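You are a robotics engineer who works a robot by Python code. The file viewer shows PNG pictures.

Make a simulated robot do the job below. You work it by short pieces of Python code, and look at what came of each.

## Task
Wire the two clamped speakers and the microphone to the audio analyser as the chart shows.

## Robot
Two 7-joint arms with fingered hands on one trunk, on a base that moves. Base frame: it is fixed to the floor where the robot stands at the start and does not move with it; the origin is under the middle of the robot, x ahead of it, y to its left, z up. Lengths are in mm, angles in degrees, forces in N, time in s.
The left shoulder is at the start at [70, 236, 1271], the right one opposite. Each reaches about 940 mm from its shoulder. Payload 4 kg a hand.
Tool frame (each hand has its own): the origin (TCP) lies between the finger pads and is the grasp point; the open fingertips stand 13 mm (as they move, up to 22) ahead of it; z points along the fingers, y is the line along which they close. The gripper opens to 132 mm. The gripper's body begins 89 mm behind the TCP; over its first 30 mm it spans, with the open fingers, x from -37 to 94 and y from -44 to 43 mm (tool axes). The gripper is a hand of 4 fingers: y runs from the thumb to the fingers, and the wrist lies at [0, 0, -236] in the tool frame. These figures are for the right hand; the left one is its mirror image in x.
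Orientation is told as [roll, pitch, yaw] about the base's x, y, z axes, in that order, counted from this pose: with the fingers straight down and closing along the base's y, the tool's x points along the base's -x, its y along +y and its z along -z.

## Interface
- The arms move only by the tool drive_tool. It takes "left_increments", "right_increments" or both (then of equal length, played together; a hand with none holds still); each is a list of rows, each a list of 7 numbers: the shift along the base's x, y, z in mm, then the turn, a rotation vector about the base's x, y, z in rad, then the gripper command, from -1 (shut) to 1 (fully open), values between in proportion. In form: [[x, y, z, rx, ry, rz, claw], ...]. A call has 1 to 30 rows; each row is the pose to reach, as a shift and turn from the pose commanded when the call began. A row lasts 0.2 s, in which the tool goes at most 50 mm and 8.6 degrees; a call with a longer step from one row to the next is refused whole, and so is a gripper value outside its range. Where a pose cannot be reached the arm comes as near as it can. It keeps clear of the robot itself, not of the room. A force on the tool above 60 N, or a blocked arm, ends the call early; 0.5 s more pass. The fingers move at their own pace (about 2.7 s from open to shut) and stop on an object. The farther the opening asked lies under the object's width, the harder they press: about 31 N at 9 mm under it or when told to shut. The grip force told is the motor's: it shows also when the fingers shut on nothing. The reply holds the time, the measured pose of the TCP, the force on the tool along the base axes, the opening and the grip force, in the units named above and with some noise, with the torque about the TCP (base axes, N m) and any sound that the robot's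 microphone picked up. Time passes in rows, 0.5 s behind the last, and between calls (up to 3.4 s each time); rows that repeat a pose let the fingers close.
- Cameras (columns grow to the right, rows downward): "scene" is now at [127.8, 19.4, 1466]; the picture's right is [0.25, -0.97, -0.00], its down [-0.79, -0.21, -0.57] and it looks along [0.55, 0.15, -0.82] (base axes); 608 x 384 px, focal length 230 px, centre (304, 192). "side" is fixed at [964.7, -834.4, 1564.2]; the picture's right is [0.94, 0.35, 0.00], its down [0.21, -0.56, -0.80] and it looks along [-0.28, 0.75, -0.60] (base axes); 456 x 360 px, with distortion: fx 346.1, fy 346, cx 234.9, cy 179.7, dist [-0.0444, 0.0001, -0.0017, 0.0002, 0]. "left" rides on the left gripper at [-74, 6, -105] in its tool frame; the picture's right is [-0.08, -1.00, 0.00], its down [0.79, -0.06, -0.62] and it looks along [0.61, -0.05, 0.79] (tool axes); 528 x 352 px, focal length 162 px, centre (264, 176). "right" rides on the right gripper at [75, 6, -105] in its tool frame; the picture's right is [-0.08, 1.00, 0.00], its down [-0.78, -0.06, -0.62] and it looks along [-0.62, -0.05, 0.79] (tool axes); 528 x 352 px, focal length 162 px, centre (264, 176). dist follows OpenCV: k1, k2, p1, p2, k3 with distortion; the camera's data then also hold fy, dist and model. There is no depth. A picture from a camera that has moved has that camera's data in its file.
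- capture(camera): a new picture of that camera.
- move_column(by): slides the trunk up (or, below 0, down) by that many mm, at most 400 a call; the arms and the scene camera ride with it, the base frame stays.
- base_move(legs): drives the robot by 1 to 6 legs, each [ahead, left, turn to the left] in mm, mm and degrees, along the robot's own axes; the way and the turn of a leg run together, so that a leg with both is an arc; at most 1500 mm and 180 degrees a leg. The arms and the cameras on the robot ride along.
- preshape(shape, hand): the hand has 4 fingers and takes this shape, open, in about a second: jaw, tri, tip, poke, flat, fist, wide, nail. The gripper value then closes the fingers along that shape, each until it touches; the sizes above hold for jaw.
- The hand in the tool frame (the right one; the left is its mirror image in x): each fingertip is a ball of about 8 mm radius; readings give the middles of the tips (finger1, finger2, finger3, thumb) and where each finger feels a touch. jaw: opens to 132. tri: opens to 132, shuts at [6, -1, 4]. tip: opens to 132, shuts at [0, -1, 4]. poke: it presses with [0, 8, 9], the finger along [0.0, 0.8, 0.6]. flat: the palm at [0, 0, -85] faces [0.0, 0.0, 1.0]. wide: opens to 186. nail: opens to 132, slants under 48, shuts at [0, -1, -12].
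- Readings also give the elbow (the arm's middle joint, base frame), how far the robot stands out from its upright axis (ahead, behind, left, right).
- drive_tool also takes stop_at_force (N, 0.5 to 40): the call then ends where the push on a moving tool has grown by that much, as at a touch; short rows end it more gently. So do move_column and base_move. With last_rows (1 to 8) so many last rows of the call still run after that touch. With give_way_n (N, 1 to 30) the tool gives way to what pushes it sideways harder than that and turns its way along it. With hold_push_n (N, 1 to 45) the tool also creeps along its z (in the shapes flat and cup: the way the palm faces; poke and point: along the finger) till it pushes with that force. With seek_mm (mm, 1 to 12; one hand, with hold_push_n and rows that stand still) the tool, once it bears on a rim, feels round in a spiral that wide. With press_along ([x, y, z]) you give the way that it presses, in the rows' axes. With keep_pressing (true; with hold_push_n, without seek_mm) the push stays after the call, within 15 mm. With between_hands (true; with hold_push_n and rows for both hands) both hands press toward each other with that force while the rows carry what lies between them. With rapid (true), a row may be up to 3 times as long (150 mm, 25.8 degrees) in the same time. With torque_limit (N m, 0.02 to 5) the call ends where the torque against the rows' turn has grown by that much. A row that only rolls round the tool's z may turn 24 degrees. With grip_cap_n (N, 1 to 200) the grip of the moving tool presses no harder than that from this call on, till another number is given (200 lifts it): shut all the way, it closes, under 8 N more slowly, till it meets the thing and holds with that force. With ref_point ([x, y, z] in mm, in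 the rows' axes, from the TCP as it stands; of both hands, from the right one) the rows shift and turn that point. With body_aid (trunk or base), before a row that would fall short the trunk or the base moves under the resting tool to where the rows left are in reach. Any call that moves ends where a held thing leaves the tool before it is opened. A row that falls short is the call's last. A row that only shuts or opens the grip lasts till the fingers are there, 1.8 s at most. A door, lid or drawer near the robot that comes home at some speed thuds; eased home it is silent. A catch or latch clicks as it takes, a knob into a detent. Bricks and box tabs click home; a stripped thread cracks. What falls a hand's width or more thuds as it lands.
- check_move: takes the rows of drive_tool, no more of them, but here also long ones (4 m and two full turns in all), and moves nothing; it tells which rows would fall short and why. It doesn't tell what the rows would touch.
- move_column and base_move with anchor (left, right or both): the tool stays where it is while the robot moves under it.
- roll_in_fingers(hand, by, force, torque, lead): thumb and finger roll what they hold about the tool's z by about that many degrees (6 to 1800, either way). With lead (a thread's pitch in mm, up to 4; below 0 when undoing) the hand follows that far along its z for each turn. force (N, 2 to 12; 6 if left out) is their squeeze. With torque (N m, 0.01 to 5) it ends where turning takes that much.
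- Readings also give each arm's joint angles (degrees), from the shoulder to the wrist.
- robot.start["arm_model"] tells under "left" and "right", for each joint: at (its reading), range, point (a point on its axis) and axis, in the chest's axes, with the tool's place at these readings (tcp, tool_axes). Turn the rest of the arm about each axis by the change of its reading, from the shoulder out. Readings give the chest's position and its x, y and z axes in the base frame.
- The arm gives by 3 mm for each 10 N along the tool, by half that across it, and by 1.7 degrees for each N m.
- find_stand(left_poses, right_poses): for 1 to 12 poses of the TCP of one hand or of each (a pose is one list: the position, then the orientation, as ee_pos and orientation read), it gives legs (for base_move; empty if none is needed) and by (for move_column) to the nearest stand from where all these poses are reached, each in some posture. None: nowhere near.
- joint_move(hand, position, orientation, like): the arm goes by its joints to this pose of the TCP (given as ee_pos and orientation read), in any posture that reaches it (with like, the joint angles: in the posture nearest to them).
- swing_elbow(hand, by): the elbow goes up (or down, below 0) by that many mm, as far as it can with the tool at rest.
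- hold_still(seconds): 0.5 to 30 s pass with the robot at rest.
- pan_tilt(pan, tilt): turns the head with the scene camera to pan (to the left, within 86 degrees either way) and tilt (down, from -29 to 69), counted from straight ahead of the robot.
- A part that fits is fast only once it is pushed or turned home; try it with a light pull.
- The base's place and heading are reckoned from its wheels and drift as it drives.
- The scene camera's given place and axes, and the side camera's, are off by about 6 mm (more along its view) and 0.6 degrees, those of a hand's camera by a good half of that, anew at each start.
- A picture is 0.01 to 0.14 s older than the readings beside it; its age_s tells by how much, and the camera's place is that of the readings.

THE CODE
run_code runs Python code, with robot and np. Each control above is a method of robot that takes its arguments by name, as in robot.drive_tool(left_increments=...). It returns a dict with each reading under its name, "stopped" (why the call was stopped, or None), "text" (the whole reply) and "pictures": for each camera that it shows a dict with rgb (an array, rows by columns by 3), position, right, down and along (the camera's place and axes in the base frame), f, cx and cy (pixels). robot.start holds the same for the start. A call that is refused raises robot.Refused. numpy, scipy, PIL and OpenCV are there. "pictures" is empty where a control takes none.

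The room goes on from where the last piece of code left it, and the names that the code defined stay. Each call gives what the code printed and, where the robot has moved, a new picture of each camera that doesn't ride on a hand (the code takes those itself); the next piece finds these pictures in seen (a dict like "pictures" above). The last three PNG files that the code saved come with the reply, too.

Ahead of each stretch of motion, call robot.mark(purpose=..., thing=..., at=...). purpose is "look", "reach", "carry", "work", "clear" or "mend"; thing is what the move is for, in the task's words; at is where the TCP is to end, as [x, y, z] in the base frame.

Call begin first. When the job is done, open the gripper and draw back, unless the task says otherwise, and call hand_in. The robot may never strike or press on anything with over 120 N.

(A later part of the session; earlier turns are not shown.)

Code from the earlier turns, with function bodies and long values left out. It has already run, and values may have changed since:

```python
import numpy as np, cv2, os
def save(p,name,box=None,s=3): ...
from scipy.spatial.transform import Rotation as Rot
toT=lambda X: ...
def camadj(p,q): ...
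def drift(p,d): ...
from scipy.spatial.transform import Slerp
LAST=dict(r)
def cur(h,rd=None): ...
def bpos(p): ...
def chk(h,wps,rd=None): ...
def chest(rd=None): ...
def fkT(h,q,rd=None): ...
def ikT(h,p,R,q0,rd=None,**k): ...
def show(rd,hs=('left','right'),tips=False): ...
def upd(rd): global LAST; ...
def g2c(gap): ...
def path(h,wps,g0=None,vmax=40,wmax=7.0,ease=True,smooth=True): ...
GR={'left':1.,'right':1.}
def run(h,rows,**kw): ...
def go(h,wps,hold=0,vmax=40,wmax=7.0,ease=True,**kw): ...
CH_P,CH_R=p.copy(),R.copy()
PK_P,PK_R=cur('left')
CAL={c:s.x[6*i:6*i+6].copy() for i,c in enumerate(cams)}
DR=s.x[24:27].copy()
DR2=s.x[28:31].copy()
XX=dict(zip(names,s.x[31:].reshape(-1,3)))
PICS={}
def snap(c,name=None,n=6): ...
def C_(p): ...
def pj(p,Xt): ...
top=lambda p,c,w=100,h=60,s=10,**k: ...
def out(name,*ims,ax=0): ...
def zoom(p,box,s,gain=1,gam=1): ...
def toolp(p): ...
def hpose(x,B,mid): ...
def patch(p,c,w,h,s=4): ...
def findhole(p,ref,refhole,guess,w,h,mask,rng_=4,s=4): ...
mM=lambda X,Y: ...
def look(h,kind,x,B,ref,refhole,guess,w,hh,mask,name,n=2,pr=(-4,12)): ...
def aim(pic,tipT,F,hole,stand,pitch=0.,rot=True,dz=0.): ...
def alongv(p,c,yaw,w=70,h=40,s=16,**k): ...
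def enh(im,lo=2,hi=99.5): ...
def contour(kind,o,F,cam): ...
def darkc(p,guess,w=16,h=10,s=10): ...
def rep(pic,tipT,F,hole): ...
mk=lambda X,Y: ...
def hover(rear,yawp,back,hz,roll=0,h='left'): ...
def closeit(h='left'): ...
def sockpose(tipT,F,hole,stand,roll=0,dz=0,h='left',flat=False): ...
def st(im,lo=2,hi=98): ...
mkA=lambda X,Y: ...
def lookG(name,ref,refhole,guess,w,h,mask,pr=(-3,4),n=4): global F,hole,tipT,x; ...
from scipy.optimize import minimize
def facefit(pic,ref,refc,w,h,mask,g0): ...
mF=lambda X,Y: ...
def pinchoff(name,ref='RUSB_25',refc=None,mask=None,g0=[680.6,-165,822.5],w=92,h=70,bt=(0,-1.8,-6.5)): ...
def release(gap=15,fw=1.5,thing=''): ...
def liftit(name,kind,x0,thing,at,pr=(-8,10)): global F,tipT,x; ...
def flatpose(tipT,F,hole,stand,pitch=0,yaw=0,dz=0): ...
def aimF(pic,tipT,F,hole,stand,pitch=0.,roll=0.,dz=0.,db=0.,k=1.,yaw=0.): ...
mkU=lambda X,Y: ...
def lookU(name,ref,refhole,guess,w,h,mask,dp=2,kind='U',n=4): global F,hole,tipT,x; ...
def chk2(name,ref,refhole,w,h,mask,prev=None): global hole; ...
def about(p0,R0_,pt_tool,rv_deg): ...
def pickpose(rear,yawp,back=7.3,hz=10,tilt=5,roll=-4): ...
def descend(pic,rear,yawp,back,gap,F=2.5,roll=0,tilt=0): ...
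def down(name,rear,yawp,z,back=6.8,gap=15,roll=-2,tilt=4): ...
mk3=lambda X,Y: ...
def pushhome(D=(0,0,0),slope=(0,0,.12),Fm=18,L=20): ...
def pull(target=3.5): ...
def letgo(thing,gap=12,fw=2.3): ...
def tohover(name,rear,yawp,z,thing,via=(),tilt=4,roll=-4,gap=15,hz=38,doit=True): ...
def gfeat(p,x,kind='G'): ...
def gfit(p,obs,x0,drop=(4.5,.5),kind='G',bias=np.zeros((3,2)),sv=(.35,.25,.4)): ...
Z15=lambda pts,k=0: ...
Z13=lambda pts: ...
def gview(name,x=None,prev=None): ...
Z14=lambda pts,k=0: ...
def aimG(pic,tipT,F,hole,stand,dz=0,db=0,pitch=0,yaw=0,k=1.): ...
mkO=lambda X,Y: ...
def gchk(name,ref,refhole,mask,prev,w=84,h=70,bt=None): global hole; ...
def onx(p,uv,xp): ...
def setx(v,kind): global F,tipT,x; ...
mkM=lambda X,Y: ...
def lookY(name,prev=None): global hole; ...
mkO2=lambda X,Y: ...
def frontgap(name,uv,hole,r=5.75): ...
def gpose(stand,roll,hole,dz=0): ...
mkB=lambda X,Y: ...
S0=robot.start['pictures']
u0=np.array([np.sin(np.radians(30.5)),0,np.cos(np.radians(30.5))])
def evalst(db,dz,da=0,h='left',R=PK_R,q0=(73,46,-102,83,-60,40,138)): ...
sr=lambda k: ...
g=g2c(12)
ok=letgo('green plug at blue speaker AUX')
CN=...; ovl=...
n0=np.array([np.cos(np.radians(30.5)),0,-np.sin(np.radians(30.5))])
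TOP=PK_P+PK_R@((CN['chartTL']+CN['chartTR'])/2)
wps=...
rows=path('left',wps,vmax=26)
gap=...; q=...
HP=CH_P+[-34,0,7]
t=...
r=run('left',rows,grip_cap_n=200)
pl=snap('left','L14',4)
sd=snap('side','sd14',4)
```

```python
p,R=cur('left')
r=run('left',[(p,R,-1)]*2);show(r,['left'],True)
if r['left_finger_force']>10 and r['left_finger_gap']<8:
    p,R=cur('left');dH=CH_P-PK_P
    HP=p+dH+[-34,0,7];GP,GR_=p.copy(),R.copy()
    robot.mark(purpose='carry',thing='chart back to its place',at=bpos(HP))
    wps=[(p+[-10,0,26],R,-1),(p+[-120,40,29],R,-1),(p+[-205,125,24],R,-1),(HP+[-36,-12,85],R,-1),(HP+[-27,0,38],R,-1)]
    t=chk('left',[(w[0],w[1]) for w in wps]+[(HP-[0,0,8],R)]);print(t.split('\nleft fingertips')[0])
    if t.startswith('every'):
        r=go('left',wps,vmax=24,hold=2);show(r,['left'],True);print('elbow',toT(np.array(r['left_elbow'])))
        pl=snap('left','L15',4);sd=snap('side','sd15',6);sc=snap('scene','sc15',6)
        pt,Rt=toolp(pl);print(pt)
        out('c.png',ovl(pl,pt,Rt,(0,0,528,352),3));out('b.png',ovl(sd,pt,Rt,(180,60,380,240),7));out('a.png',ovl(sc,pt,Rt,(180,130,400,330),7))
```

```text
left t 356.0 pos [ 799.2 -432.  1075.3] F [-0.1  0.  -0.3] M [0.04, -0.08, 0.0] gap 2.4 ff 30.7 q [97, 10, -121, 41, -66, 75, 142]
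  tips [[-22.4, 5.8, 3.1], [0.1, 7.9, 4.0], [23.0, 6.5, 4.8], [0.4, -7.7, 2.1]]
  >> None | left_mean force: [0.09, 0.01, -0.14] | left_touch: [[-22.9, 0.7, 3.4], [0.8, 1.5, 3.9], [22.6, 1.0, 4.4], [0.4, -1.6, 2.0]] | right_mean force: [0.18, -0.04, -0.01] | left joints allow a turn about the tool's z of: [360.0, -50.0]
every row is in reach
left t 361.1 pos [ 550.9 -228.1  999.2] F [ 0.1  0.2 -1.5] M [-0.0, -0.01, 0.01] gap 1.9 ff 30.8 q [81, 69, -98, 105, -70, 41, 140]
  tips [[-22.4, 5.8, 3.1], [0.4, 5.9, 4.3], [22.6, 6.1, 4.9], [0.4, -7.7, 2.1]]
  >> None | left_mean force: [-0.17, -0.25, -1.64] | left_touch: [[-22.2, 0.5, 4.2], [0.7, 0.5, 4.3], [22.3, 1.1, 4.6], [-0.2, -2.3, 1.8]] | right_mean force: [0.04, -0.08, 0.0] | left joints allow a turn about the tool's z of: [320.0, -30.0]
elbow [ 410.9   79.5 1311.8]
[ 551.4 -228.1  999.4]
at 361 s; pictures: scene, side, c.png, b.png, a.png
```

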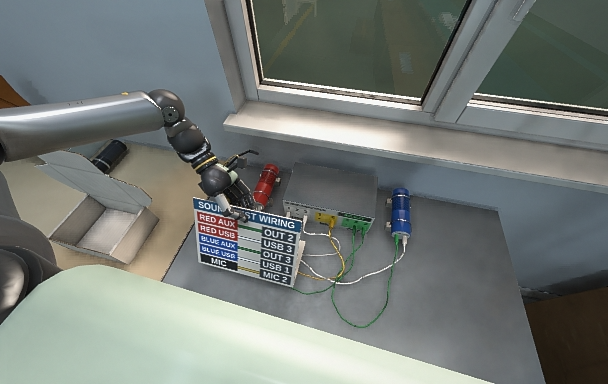

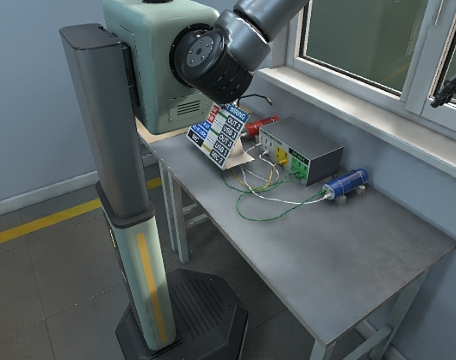

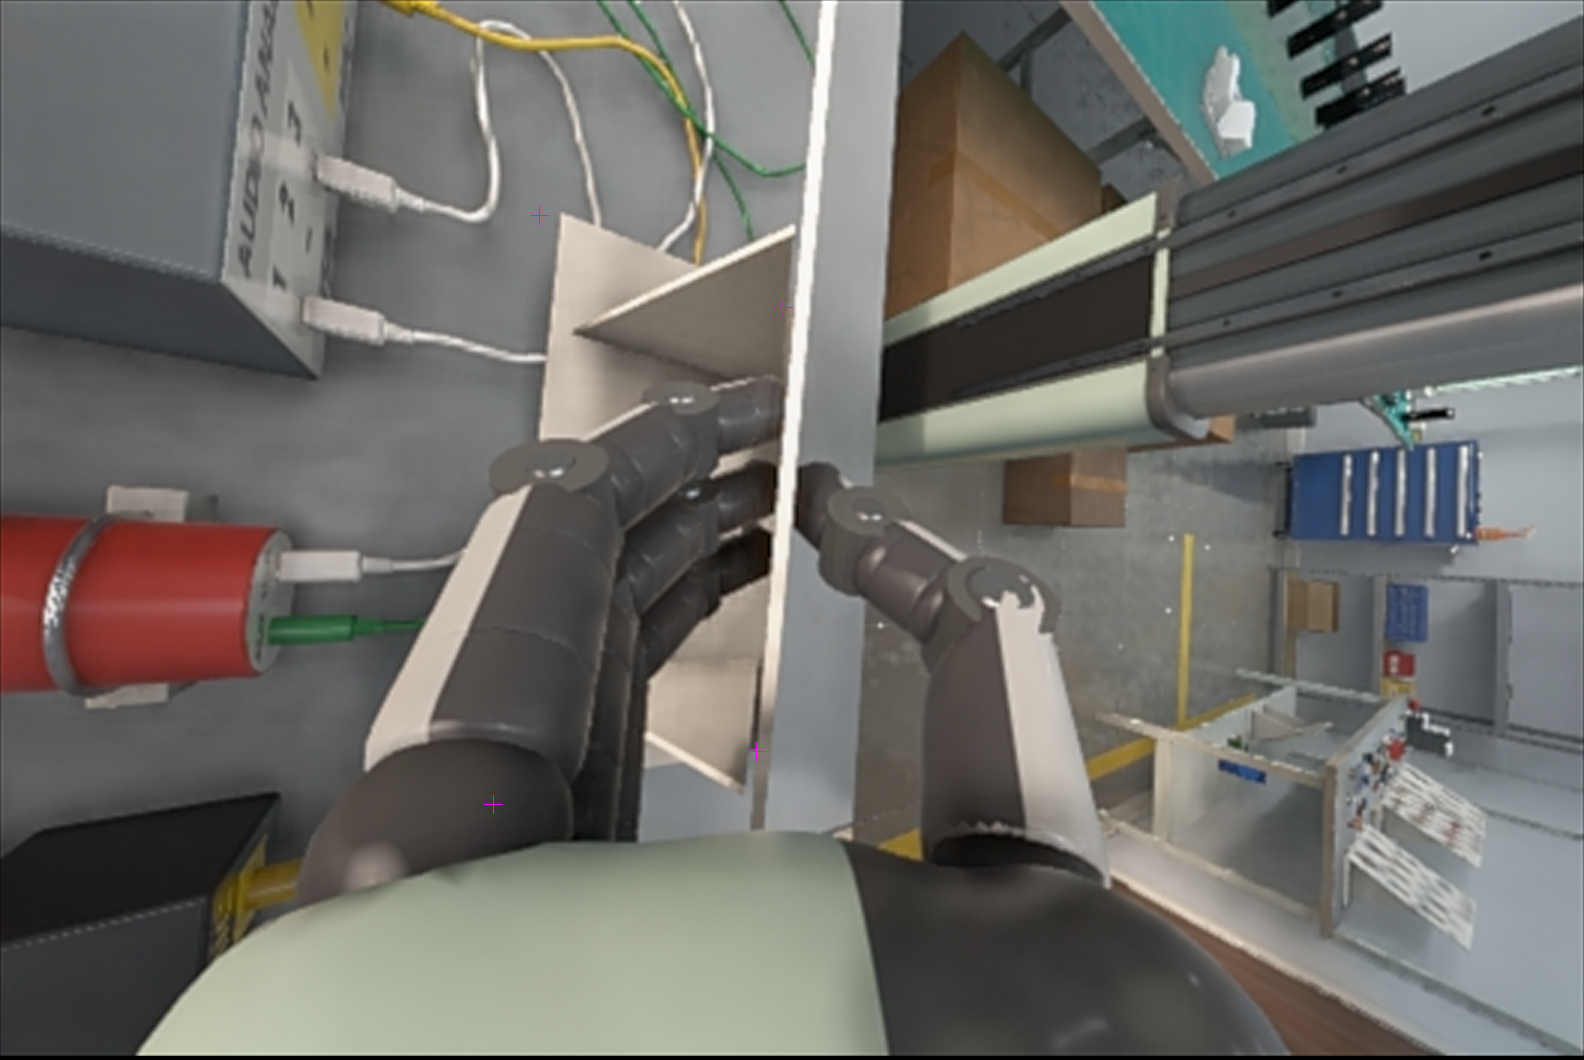

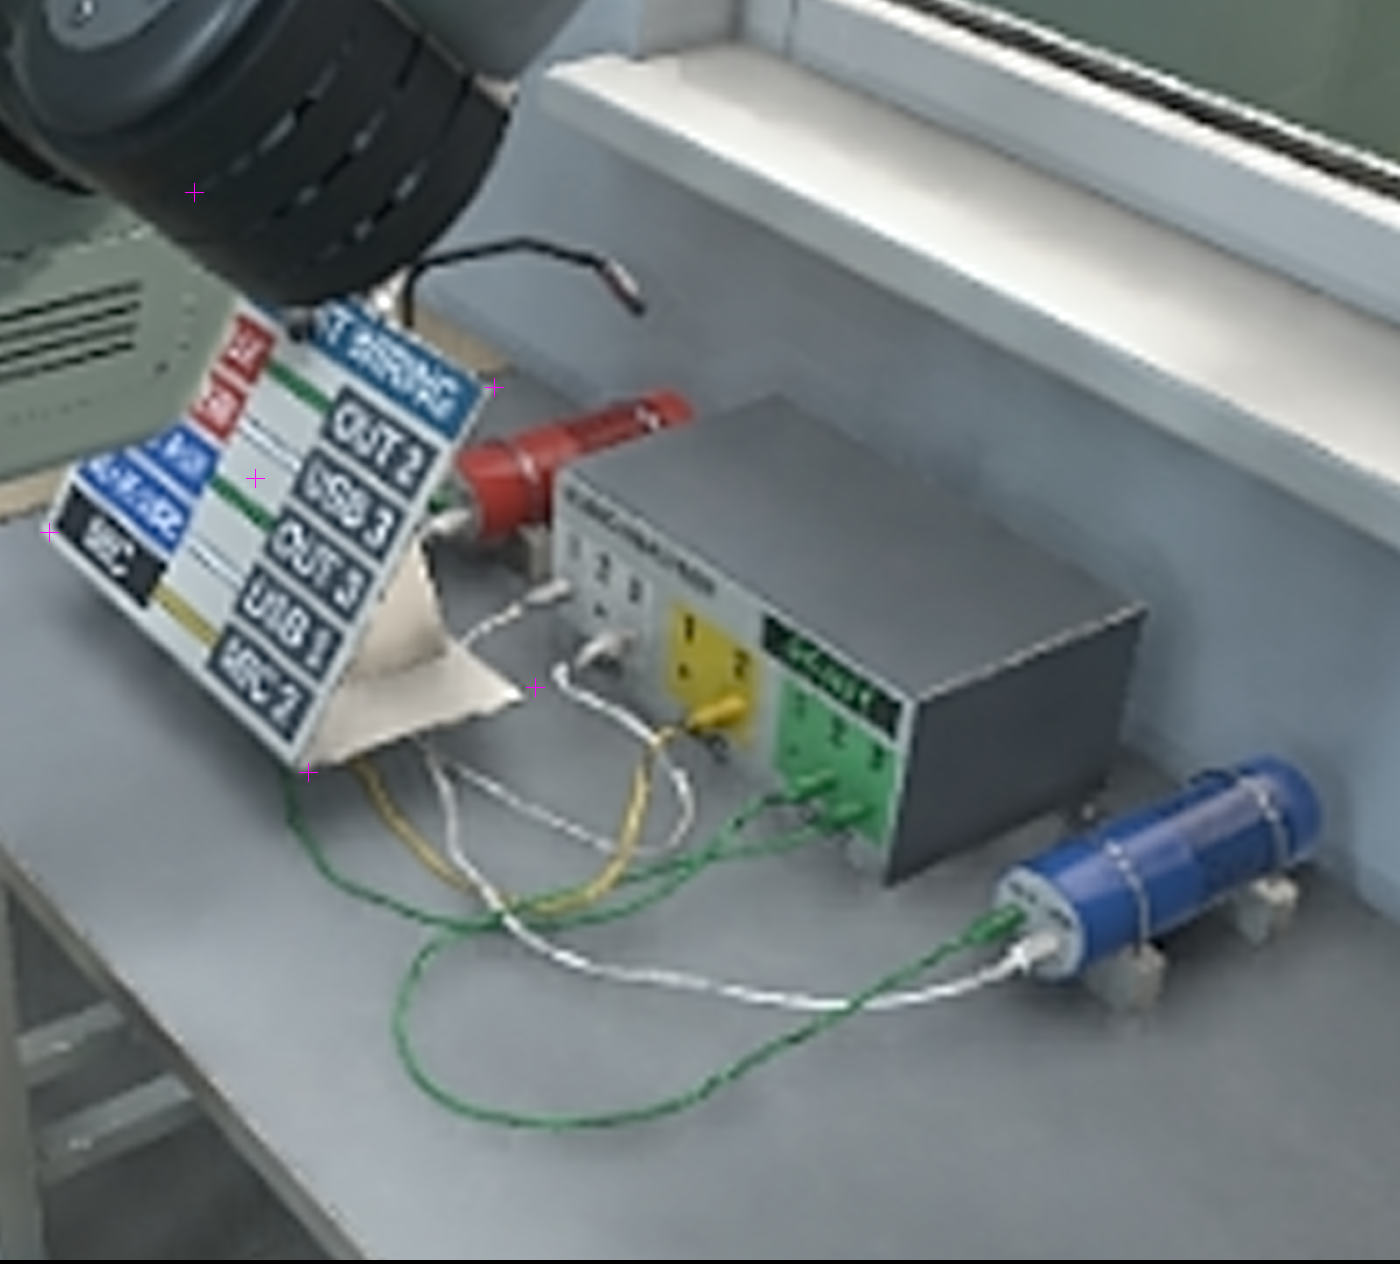

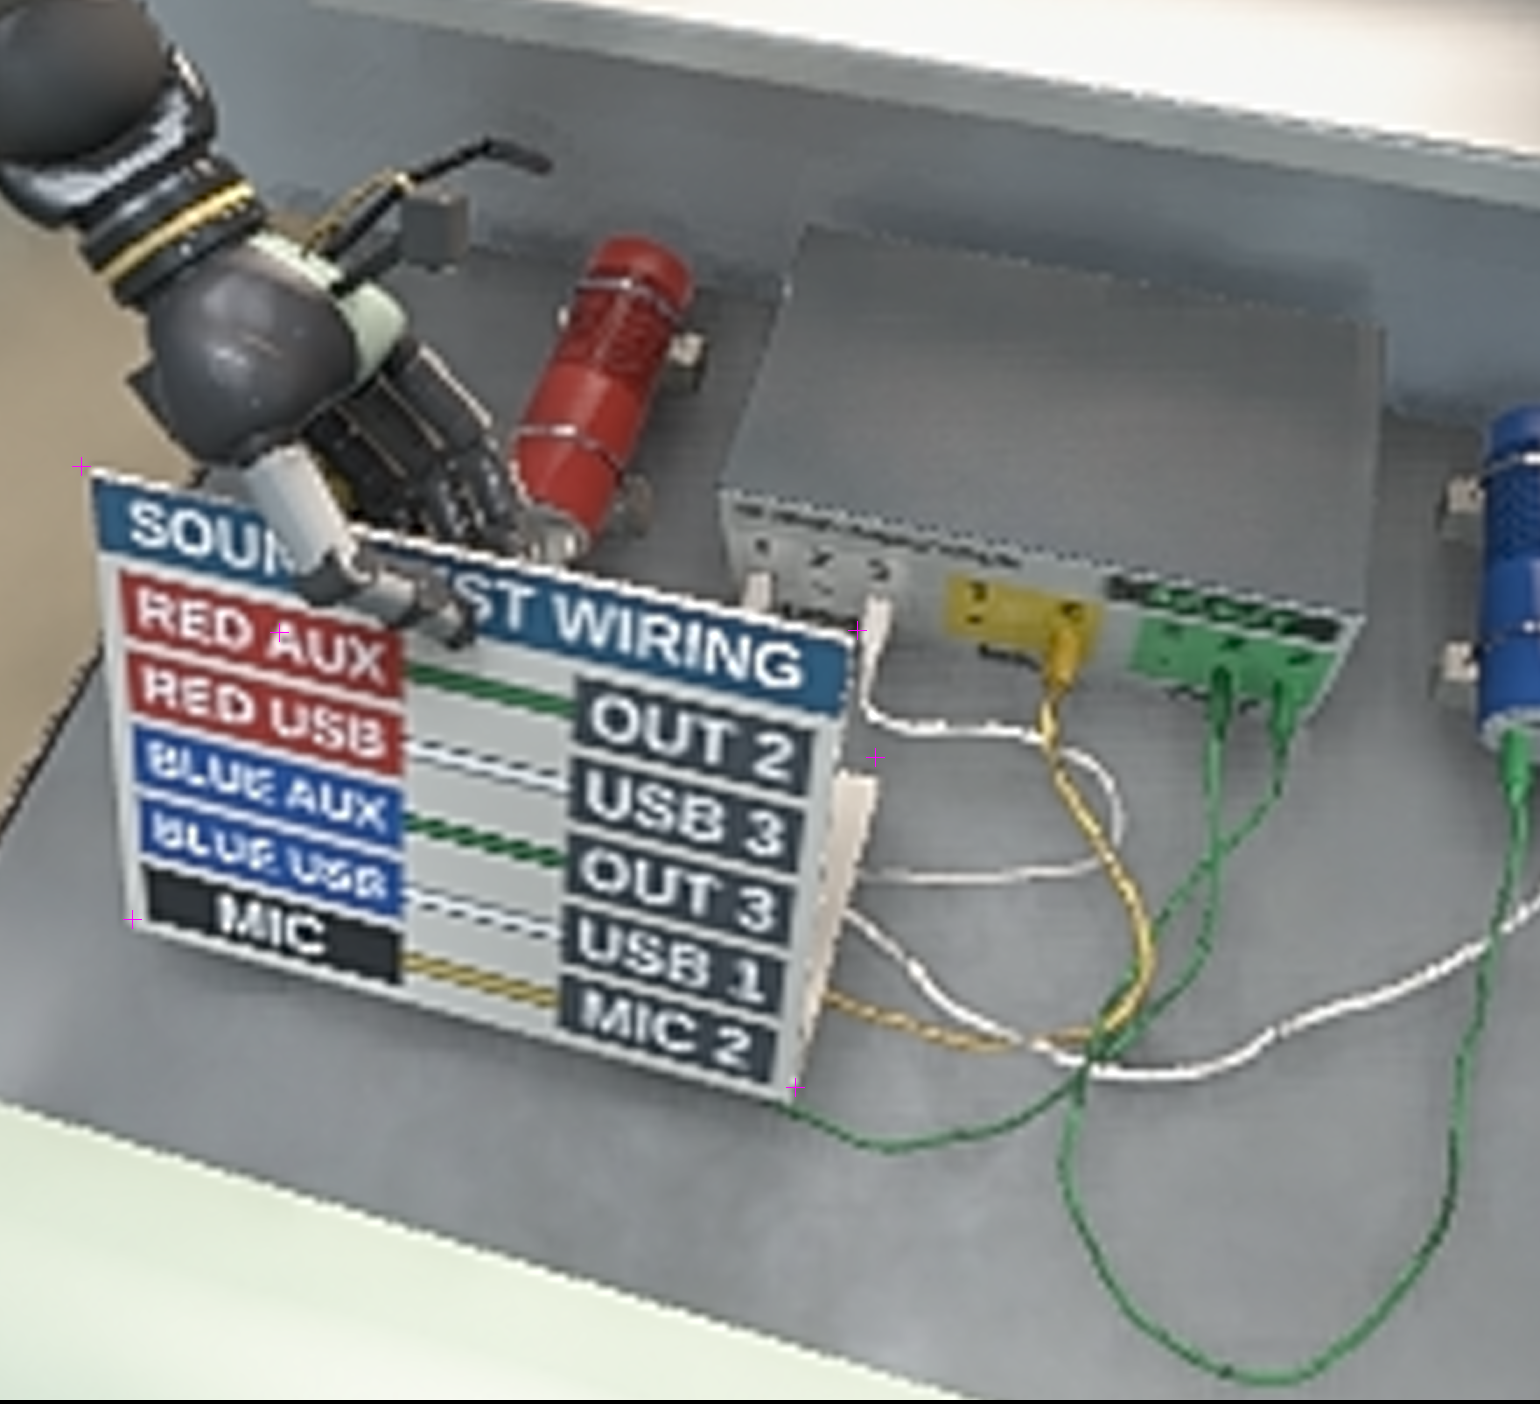

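```python
def startcam(c):
    q=dict(S0[c]);q['rgbf']=q['rgb'].astype(float);q['kind']=c
    return drift(drift(camadj(q,CAL[c]),DR),DR2)
s0,c0_=startcam('side'),startcam('scene')
BL,BR,TL,TR=[toT(XX[k]) for k in('chartBL','chartBR','chartTL','chartTR')]
O0=(BL+BR)/2;ex=(BR-BL+TR-TL);ex/=np.linalg.norm(ex);ey=(TL+TR)/2-O0;ey-=ex*(ey@ex);ey/=np.linalg.norm(ey);E0=np.stack([ex,ey,np.cross(ex,ey)],1)
gx,gy=np.meshgrid(np.arange(-148,148.1,1.5),np.arange(219,3,-1.5));Gd=np.stack([gx,gy,0*gx],-1)
def bpose(v): return O0+v[:3]+E0@[0,110,0],Rot.from_rotvec(np.radians(v[3:])).as_matrix()@E0
def tex(cam,v,bl):
    o,E=bpose(v);uv=(pj(cam,(Gd-[0,110,0])@E.T+o)-.5).astype(np.float32)
    I=cv2.remap(cam['rgbf'].astype(np.float32),uv[...,0],uv[...,1],cv2.INTER_CUBIC)
    I=cv2.GaussianBlur(I,(0,0),bl);return I-cv2.GaussianBlur(I,(0,0),10)
def ncc(A,B,M):
    a,b=A[M].ravel(),B[M].ravel();return a@b/np.linalg.norm(a)/np.linalg.norm(b)
def fitb(T_,cams,v0,masks,bl=2):
    f=lambda v:-sum(ncc(T_,tex(c,v,bl),M) for c,M in zip(cams,masks))
    s=minimize(f,v0,method='Powell',options=dict(xtol=.02,ftol=1e-5));return s.x,-s.fun/len(cams)
ALL=np.ones(gx.shape,bool)
vh=np.r_[(DR+DR2)*0,0,0,0.]
for i in range(2):
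    T0=tex(c0_,vh,2);vh2,sc_=fitb(T0,[s0],vh,[ALL]);print('side-only fit of start',vh2.round(1),sc_)
    break
out('z.png',*[np.clip(tex(c,v,.7)*1.2+128,0,255).astype(np.uint8) for c,v in((c0_,vh),(s0,vh),(s0,vh2))],ax=1)
print(DR,DR2)
```

```text
side-only fit of start [-0.4 -0.2  0.   0.1 -0.1  0.1] 0.95243055
[ 4.  -0.3 -1.2] [-1.1  1.3 -0.1]
at 361 s; pictures: z.png
```

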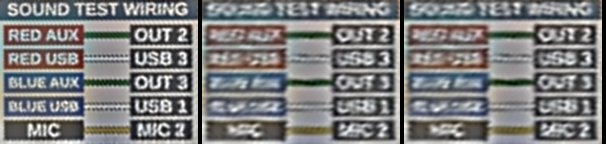

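```python
T0=tex(c0_,vh,2)
Msc=~((gy>170)&(gx>-85)&(gx<25));Msd=(gx>-60)&~((gy>160)&(gx<60))|((gy<60))
v0=np.r_[-63,-2,45,0,0,2.]
vn,s_=fitb(T0,[C_('sc15'),C_('sd15')],v0,[Msc,Msd]);vn,s_=fitb(T0,[C_('sc15'),C_('sd15')],vn,[Msc,Msd]);print('both',vn.round(1),s_)
for c,M in(('sc15',Msc),('sd15',Msd)):
    v,s_=fitb(T0,[C_(c)],vn,[M]);print(c,v.round(1),s_)
print('hand',toolp('L15')[0]-CH_P)
out('z.png',*[cv2.resize(np.clip(tex(c,v,.7)*1.2+128,0,255).astype(np.uint8),None,fx=3,fy=3) for c,v in((c0_,vh),(C_('sc15'),vn),(C_('sd15'),vn))],ax=1)
# rear edge of the foot and the plugs' ends, seen by the hand camera
o,E=bpose(vn);Q=E@E0.T;c00=bpose(vh)[0]
for k in('standBL','standBR','chartBL','chartBR'): print(k,toT(XX[k]),'->',o+Q@(toT(XX[k])-c00))
out('y.png',top(C_('L15'),(630,-270,822),260,130,7))
```

```text
both [-65.5  -6.7  47.4  -1.    1.8   0.6] 0.9591085
sc15 [-65.1  -6.8  46.4  -1.1   1.7   0.6] 0.9785589
sd15 [-65.8  -6.5  47.5  -0.9   2.1   0.8] 0.95325017
hand [-60.2  -4.   45.4]
standBL [662.5 -74.7 772.9] -> [592.1 -82.2 814.6]
standBR [ 653.9 -375.6  778.6] -> [ 586.9 -383.1  825.7]
chartBL [514.3 -72.  780.3] -> [444.2 -80.9 826.7]
chartBR [ 503.9 -371.9  779. ] -> [ 437.  -380.8  830.9]
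at 361 s; pictures: z.png, y.png
```

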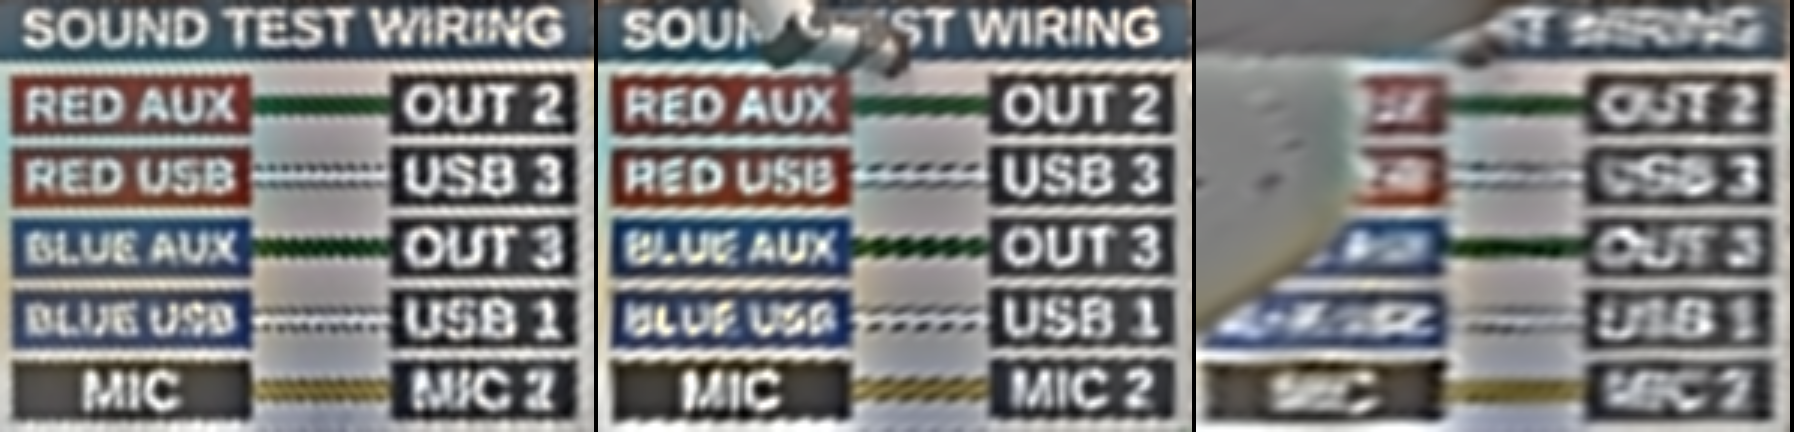

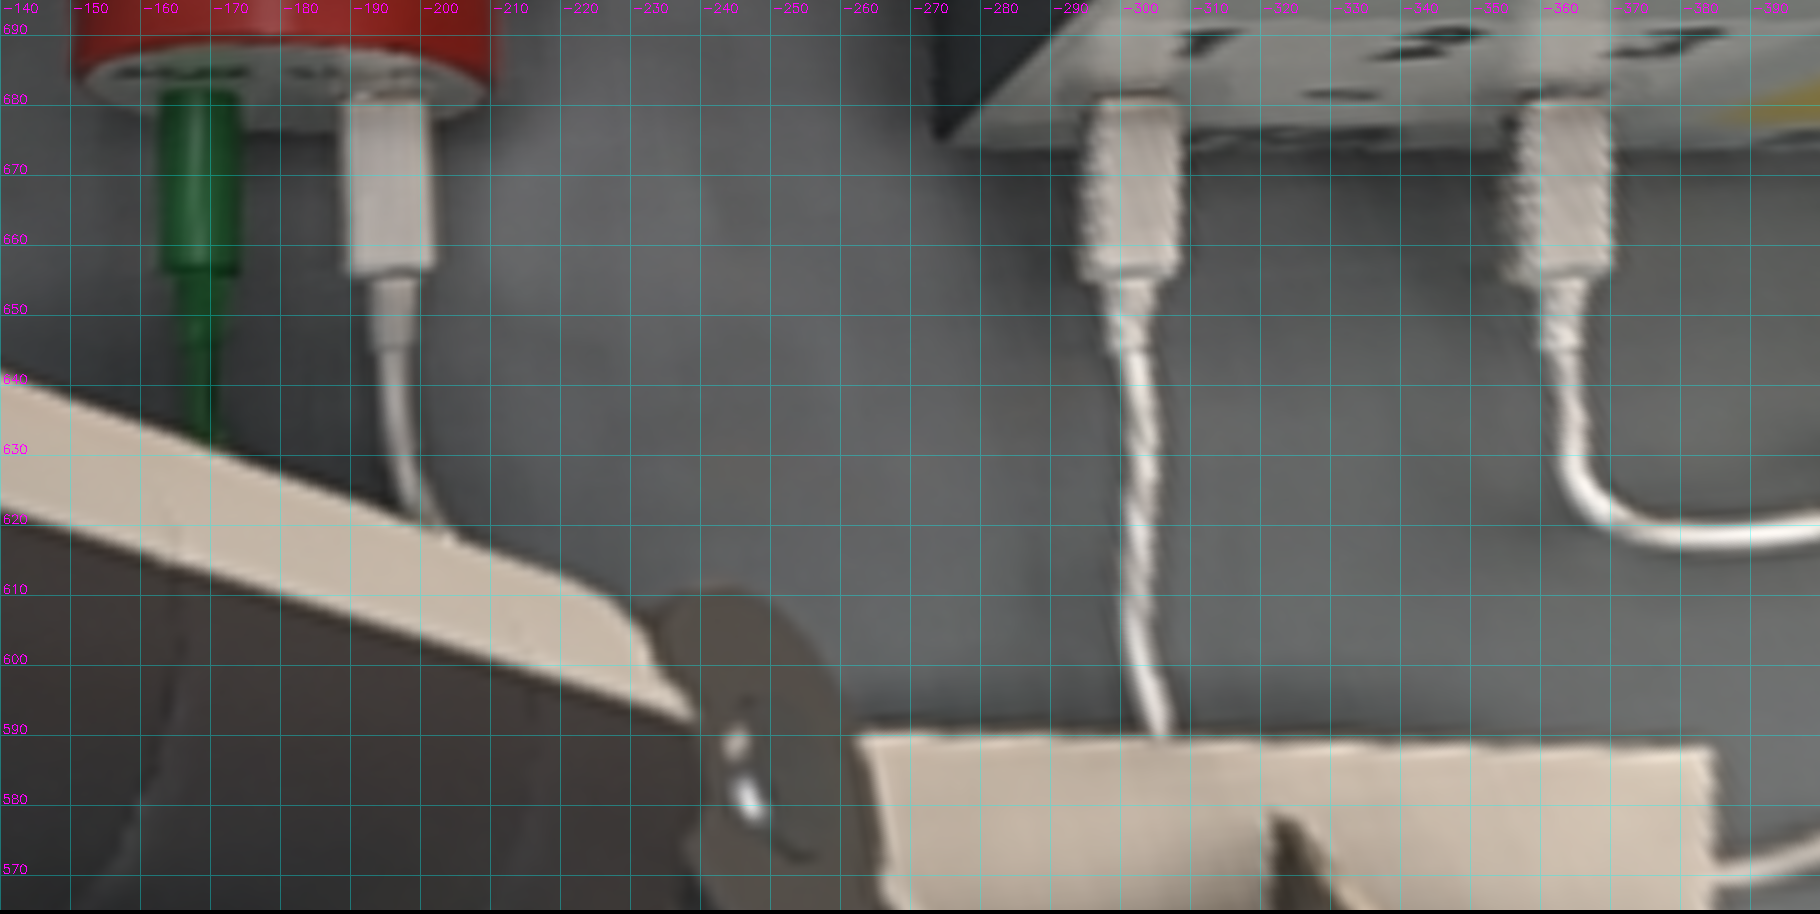

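```python
p0,R0_=cur('left');oc=bpose(vn)[0];ptc=R0_.T@(oc-toolp('L15')[0])
def cpose(d,k=1):
    p1,R1=about(p0,R0_,ptc,np.array([1.0,-1.8,0])*k);return p1+np.array(d,float)-vn[:3],R1,-1
robot.mark(purpose='carry',thing='chart back to its place',at=bpos(cpose([-33,0,5])[0]))
rows=path('left',[cpose([-50,-3,26]),cpose([-38,-1,15]),cpose([-33,0,10])],vmax=5,ease=False)+[cpose([-33,0,z]) for z in(8,6,4,2,0,-2,-4)]
r=run('left',rows,stop_at_force=2.5);show(r,['left'],True)
def meas(tag,v0,Ms=None):
    pl=snap('left','L'+tag,4);snap('side','sd'+tag,6);snap('scene','sc'+tag,6)
    v=np.array(v0,float)
    for i in range(2): v,s_=fitb(T0,[C_('sc'+tag),C_('sd'+tag)],v,Ms or [Msc,Msd])
    o,E=bpose(v);Q=E@E0.T;print('chart offset',v.round(1),round(s_,3))
    for nm,pt in(('foot centre',np.array([584,-224,781.])),('front edge',O0),('com',np.array([572,-223,835.])),('board centre',c00),('top',(TL+TR)/2)):
        d=o+Q@(pt-c00)-pt;print('  ',nm,d.round(1),np.linalg.norm(d).round(1))
    save(pl,'l.png',s=3);save(PICS['sd'+tag],'b.png',(180,80,340,220),9)
    return v
v2=meas('16',np.r_[vn[:3]+cur('left')[0]-cpose(vn[:3])[0],0,0,.6])
```

```text
left t 363.6 pos [ 576.2 -223.1  967.3] F [ 0.2 -1.1 -0.5] M [0.05, -0.03, -0.02] gap 2.1 ff 31.0 q [79, 65, -99, 98, -69, 40, 136]
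  tips [[-22.8, 6.4, 3.0], [0.4, 5.9, 4.3], [23.7, 6.1, 3.8], [0.4, -7.7, 2.1]]
  >> stopped in row 10 (left hand): the force on the tool changed by as much as was asked; the commanded pose now lies on the row's line, as far along as the tool got | left_touch: [[-22.5, 0.7, 3.8], [-0.7, 1.5, 3.8], [23.3, 1.6, 3.7], [-0.4, -2.0, 2.1]] | left joints allow a turn about the tool's z of: [320.0, -40.0] | stopped in row 10 (left hand): the force on the tool changed by as much as was asked; the commanded pose now lies on the row's line, as far along as the tool got
chart offset [-42.7   0.5  18.1  -0.7   3.7  -1.4] 0.96
   foot centre [-48.9  -1.1  17. ] 51.8
   front edge [-48.7   0.8  21.9] 53.4
   com [-45.3  -0.1  17.7] 48.6
   board centre [-42.7   0.5  18.1] 46.4
   top [-36.4   0.2  14.1] 39.1
at 364 s; pictures: scene, side, l.png, b.png
```

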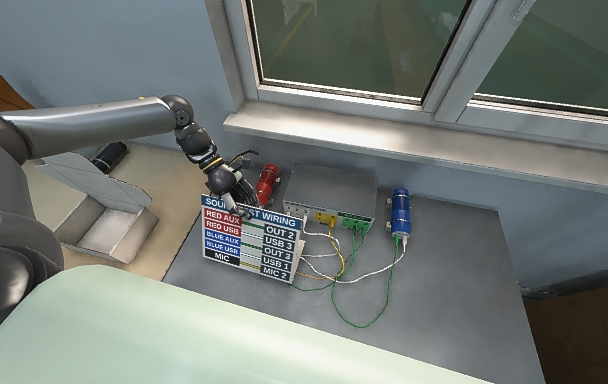

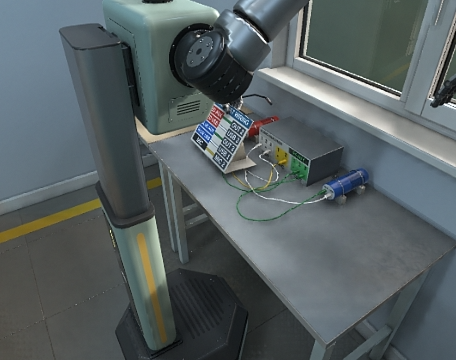

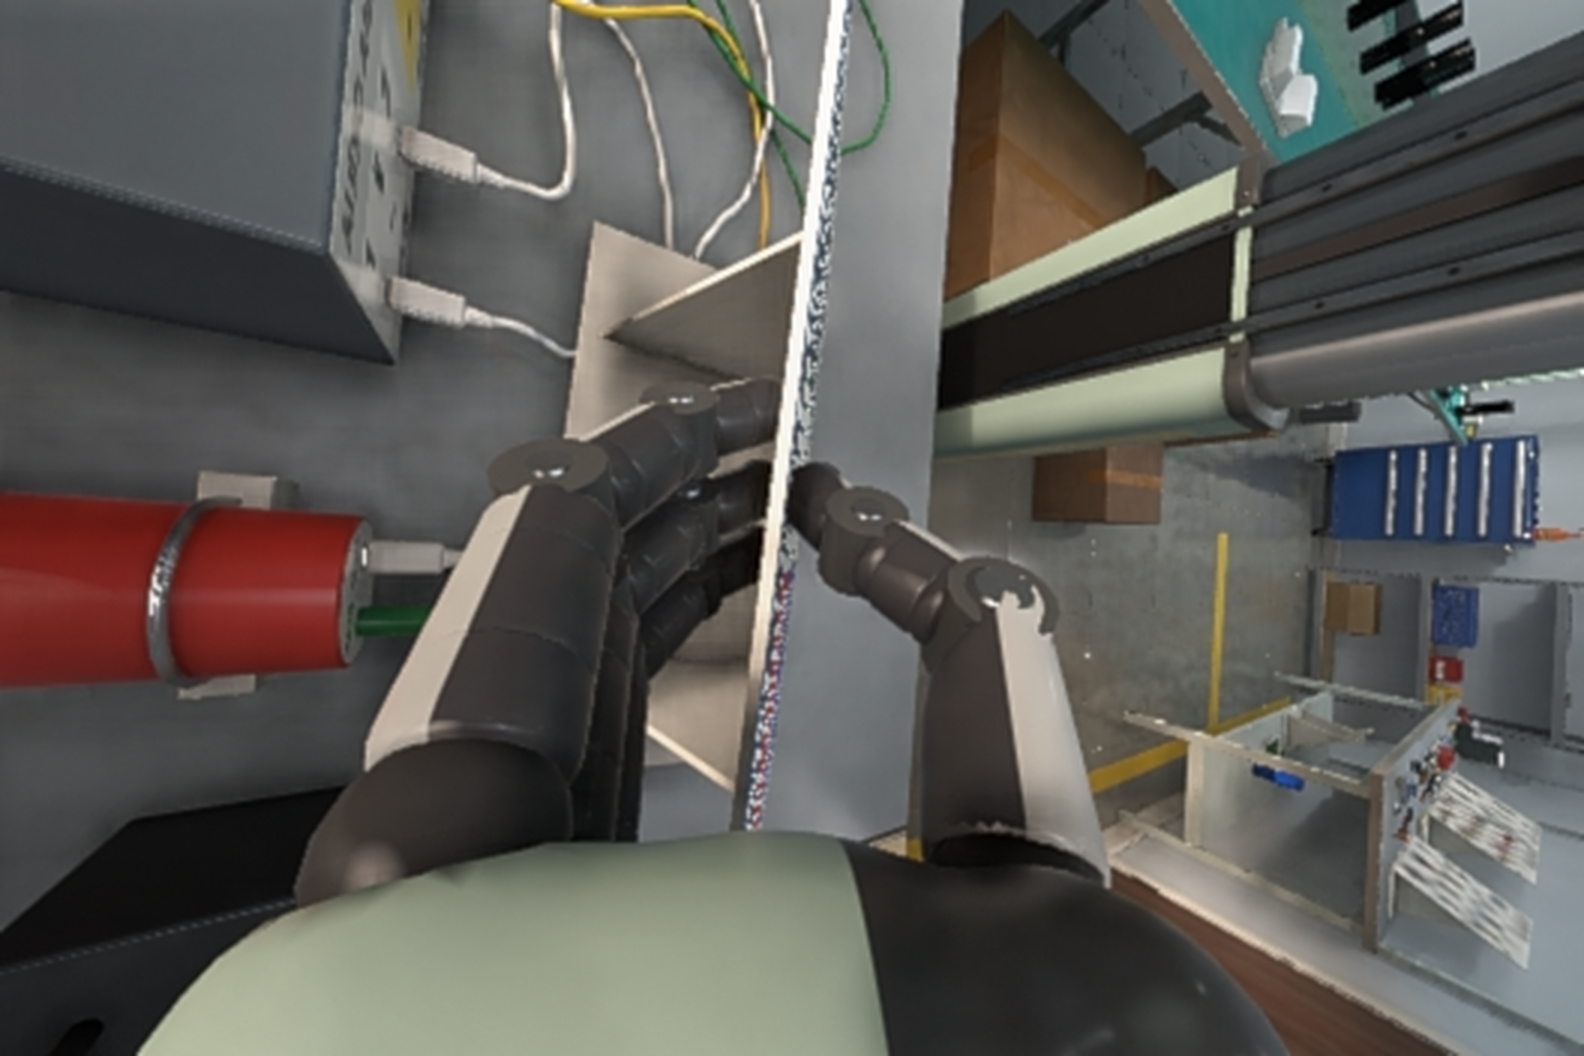

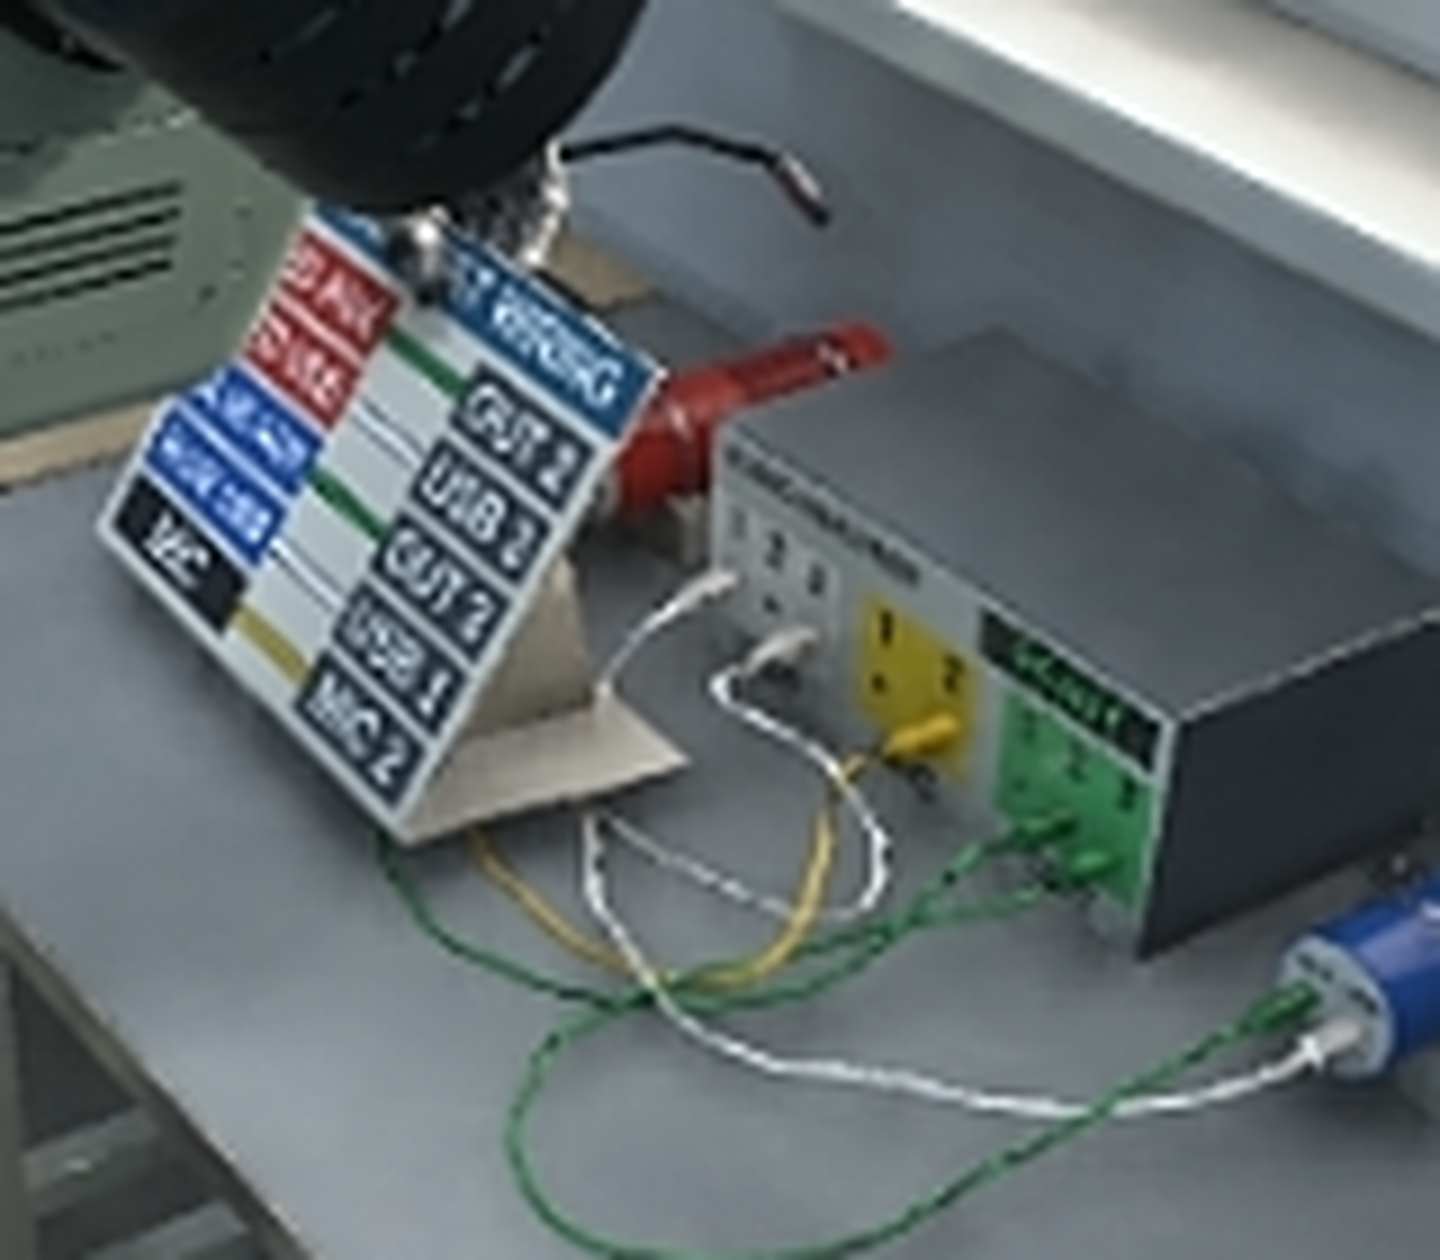

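```python
b15=PICS['L15']['rd']
print('hanging',toT(np.array(b15['left_mean force'])).round(2).tolist(),toT(np.array(b15['left_moment'])).round(3).tolist())
r=upd(robot.hold_still(seconds=1.0));print(r['text'][:600])
print('now',toT(np.array(r.get('left_mean force',r['left_force']))).round(2).tolist(),toT(np.array(r['left_moment'])).round(3).tolist())
snap('left','L16b',6);snap('side','sd16b',8)
out('y.png',top(C_('L16b'),(630,-290,800),200,130,7))
out('z.png',zoom(PICS['sd16b'],(232,132,290,180),22,gam=.8))
```

```text
hanging [-0.3, -0.02, -1.64] [-0.002, -0.014, 0.01]
time_s: 364.6
left_ee_pos: [526.2, 324.2, 967.3]
left_orientation: [-35.5, -33.3, -15.4]
left_force: [-0.5, -0.8, -0.7]
left_mean force: [-0.39, -0.69, -0.37]
left_moment: [0.02, -0.01, 0.04]
left_finger_gap: 2.1
left_finger_force: 31.3
left_shape: jaw
left_fingertips: [[-22.8, 6.4, 3.0], [0.4, 5.9, 4.3], [23.7, 6.1, 3.8], [0.4, -7.7, 2.1]]
left_touch: [[-23.2, 0.4, 4.6], [-0.1, 0.9, 3.7], [23.2, 0.7, 4.4], [0.2, -2.1, 3.4]]
left_joint angles: [78.9, 65.2, -98.9, 98.4, -68.6, 39.6, 135.7]
left_elbow: [205.5, 384.2, 1299.8]
right_ee_pos: [1214.9, -53.1, 1251.3]
right_orientation: [0.0, 0.1, 51.
now [-0.79, -0.11, -0.37] [0.004, -0.022, 0.04]
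at 365 s; pictures: scene, side, y.png, z.png
```

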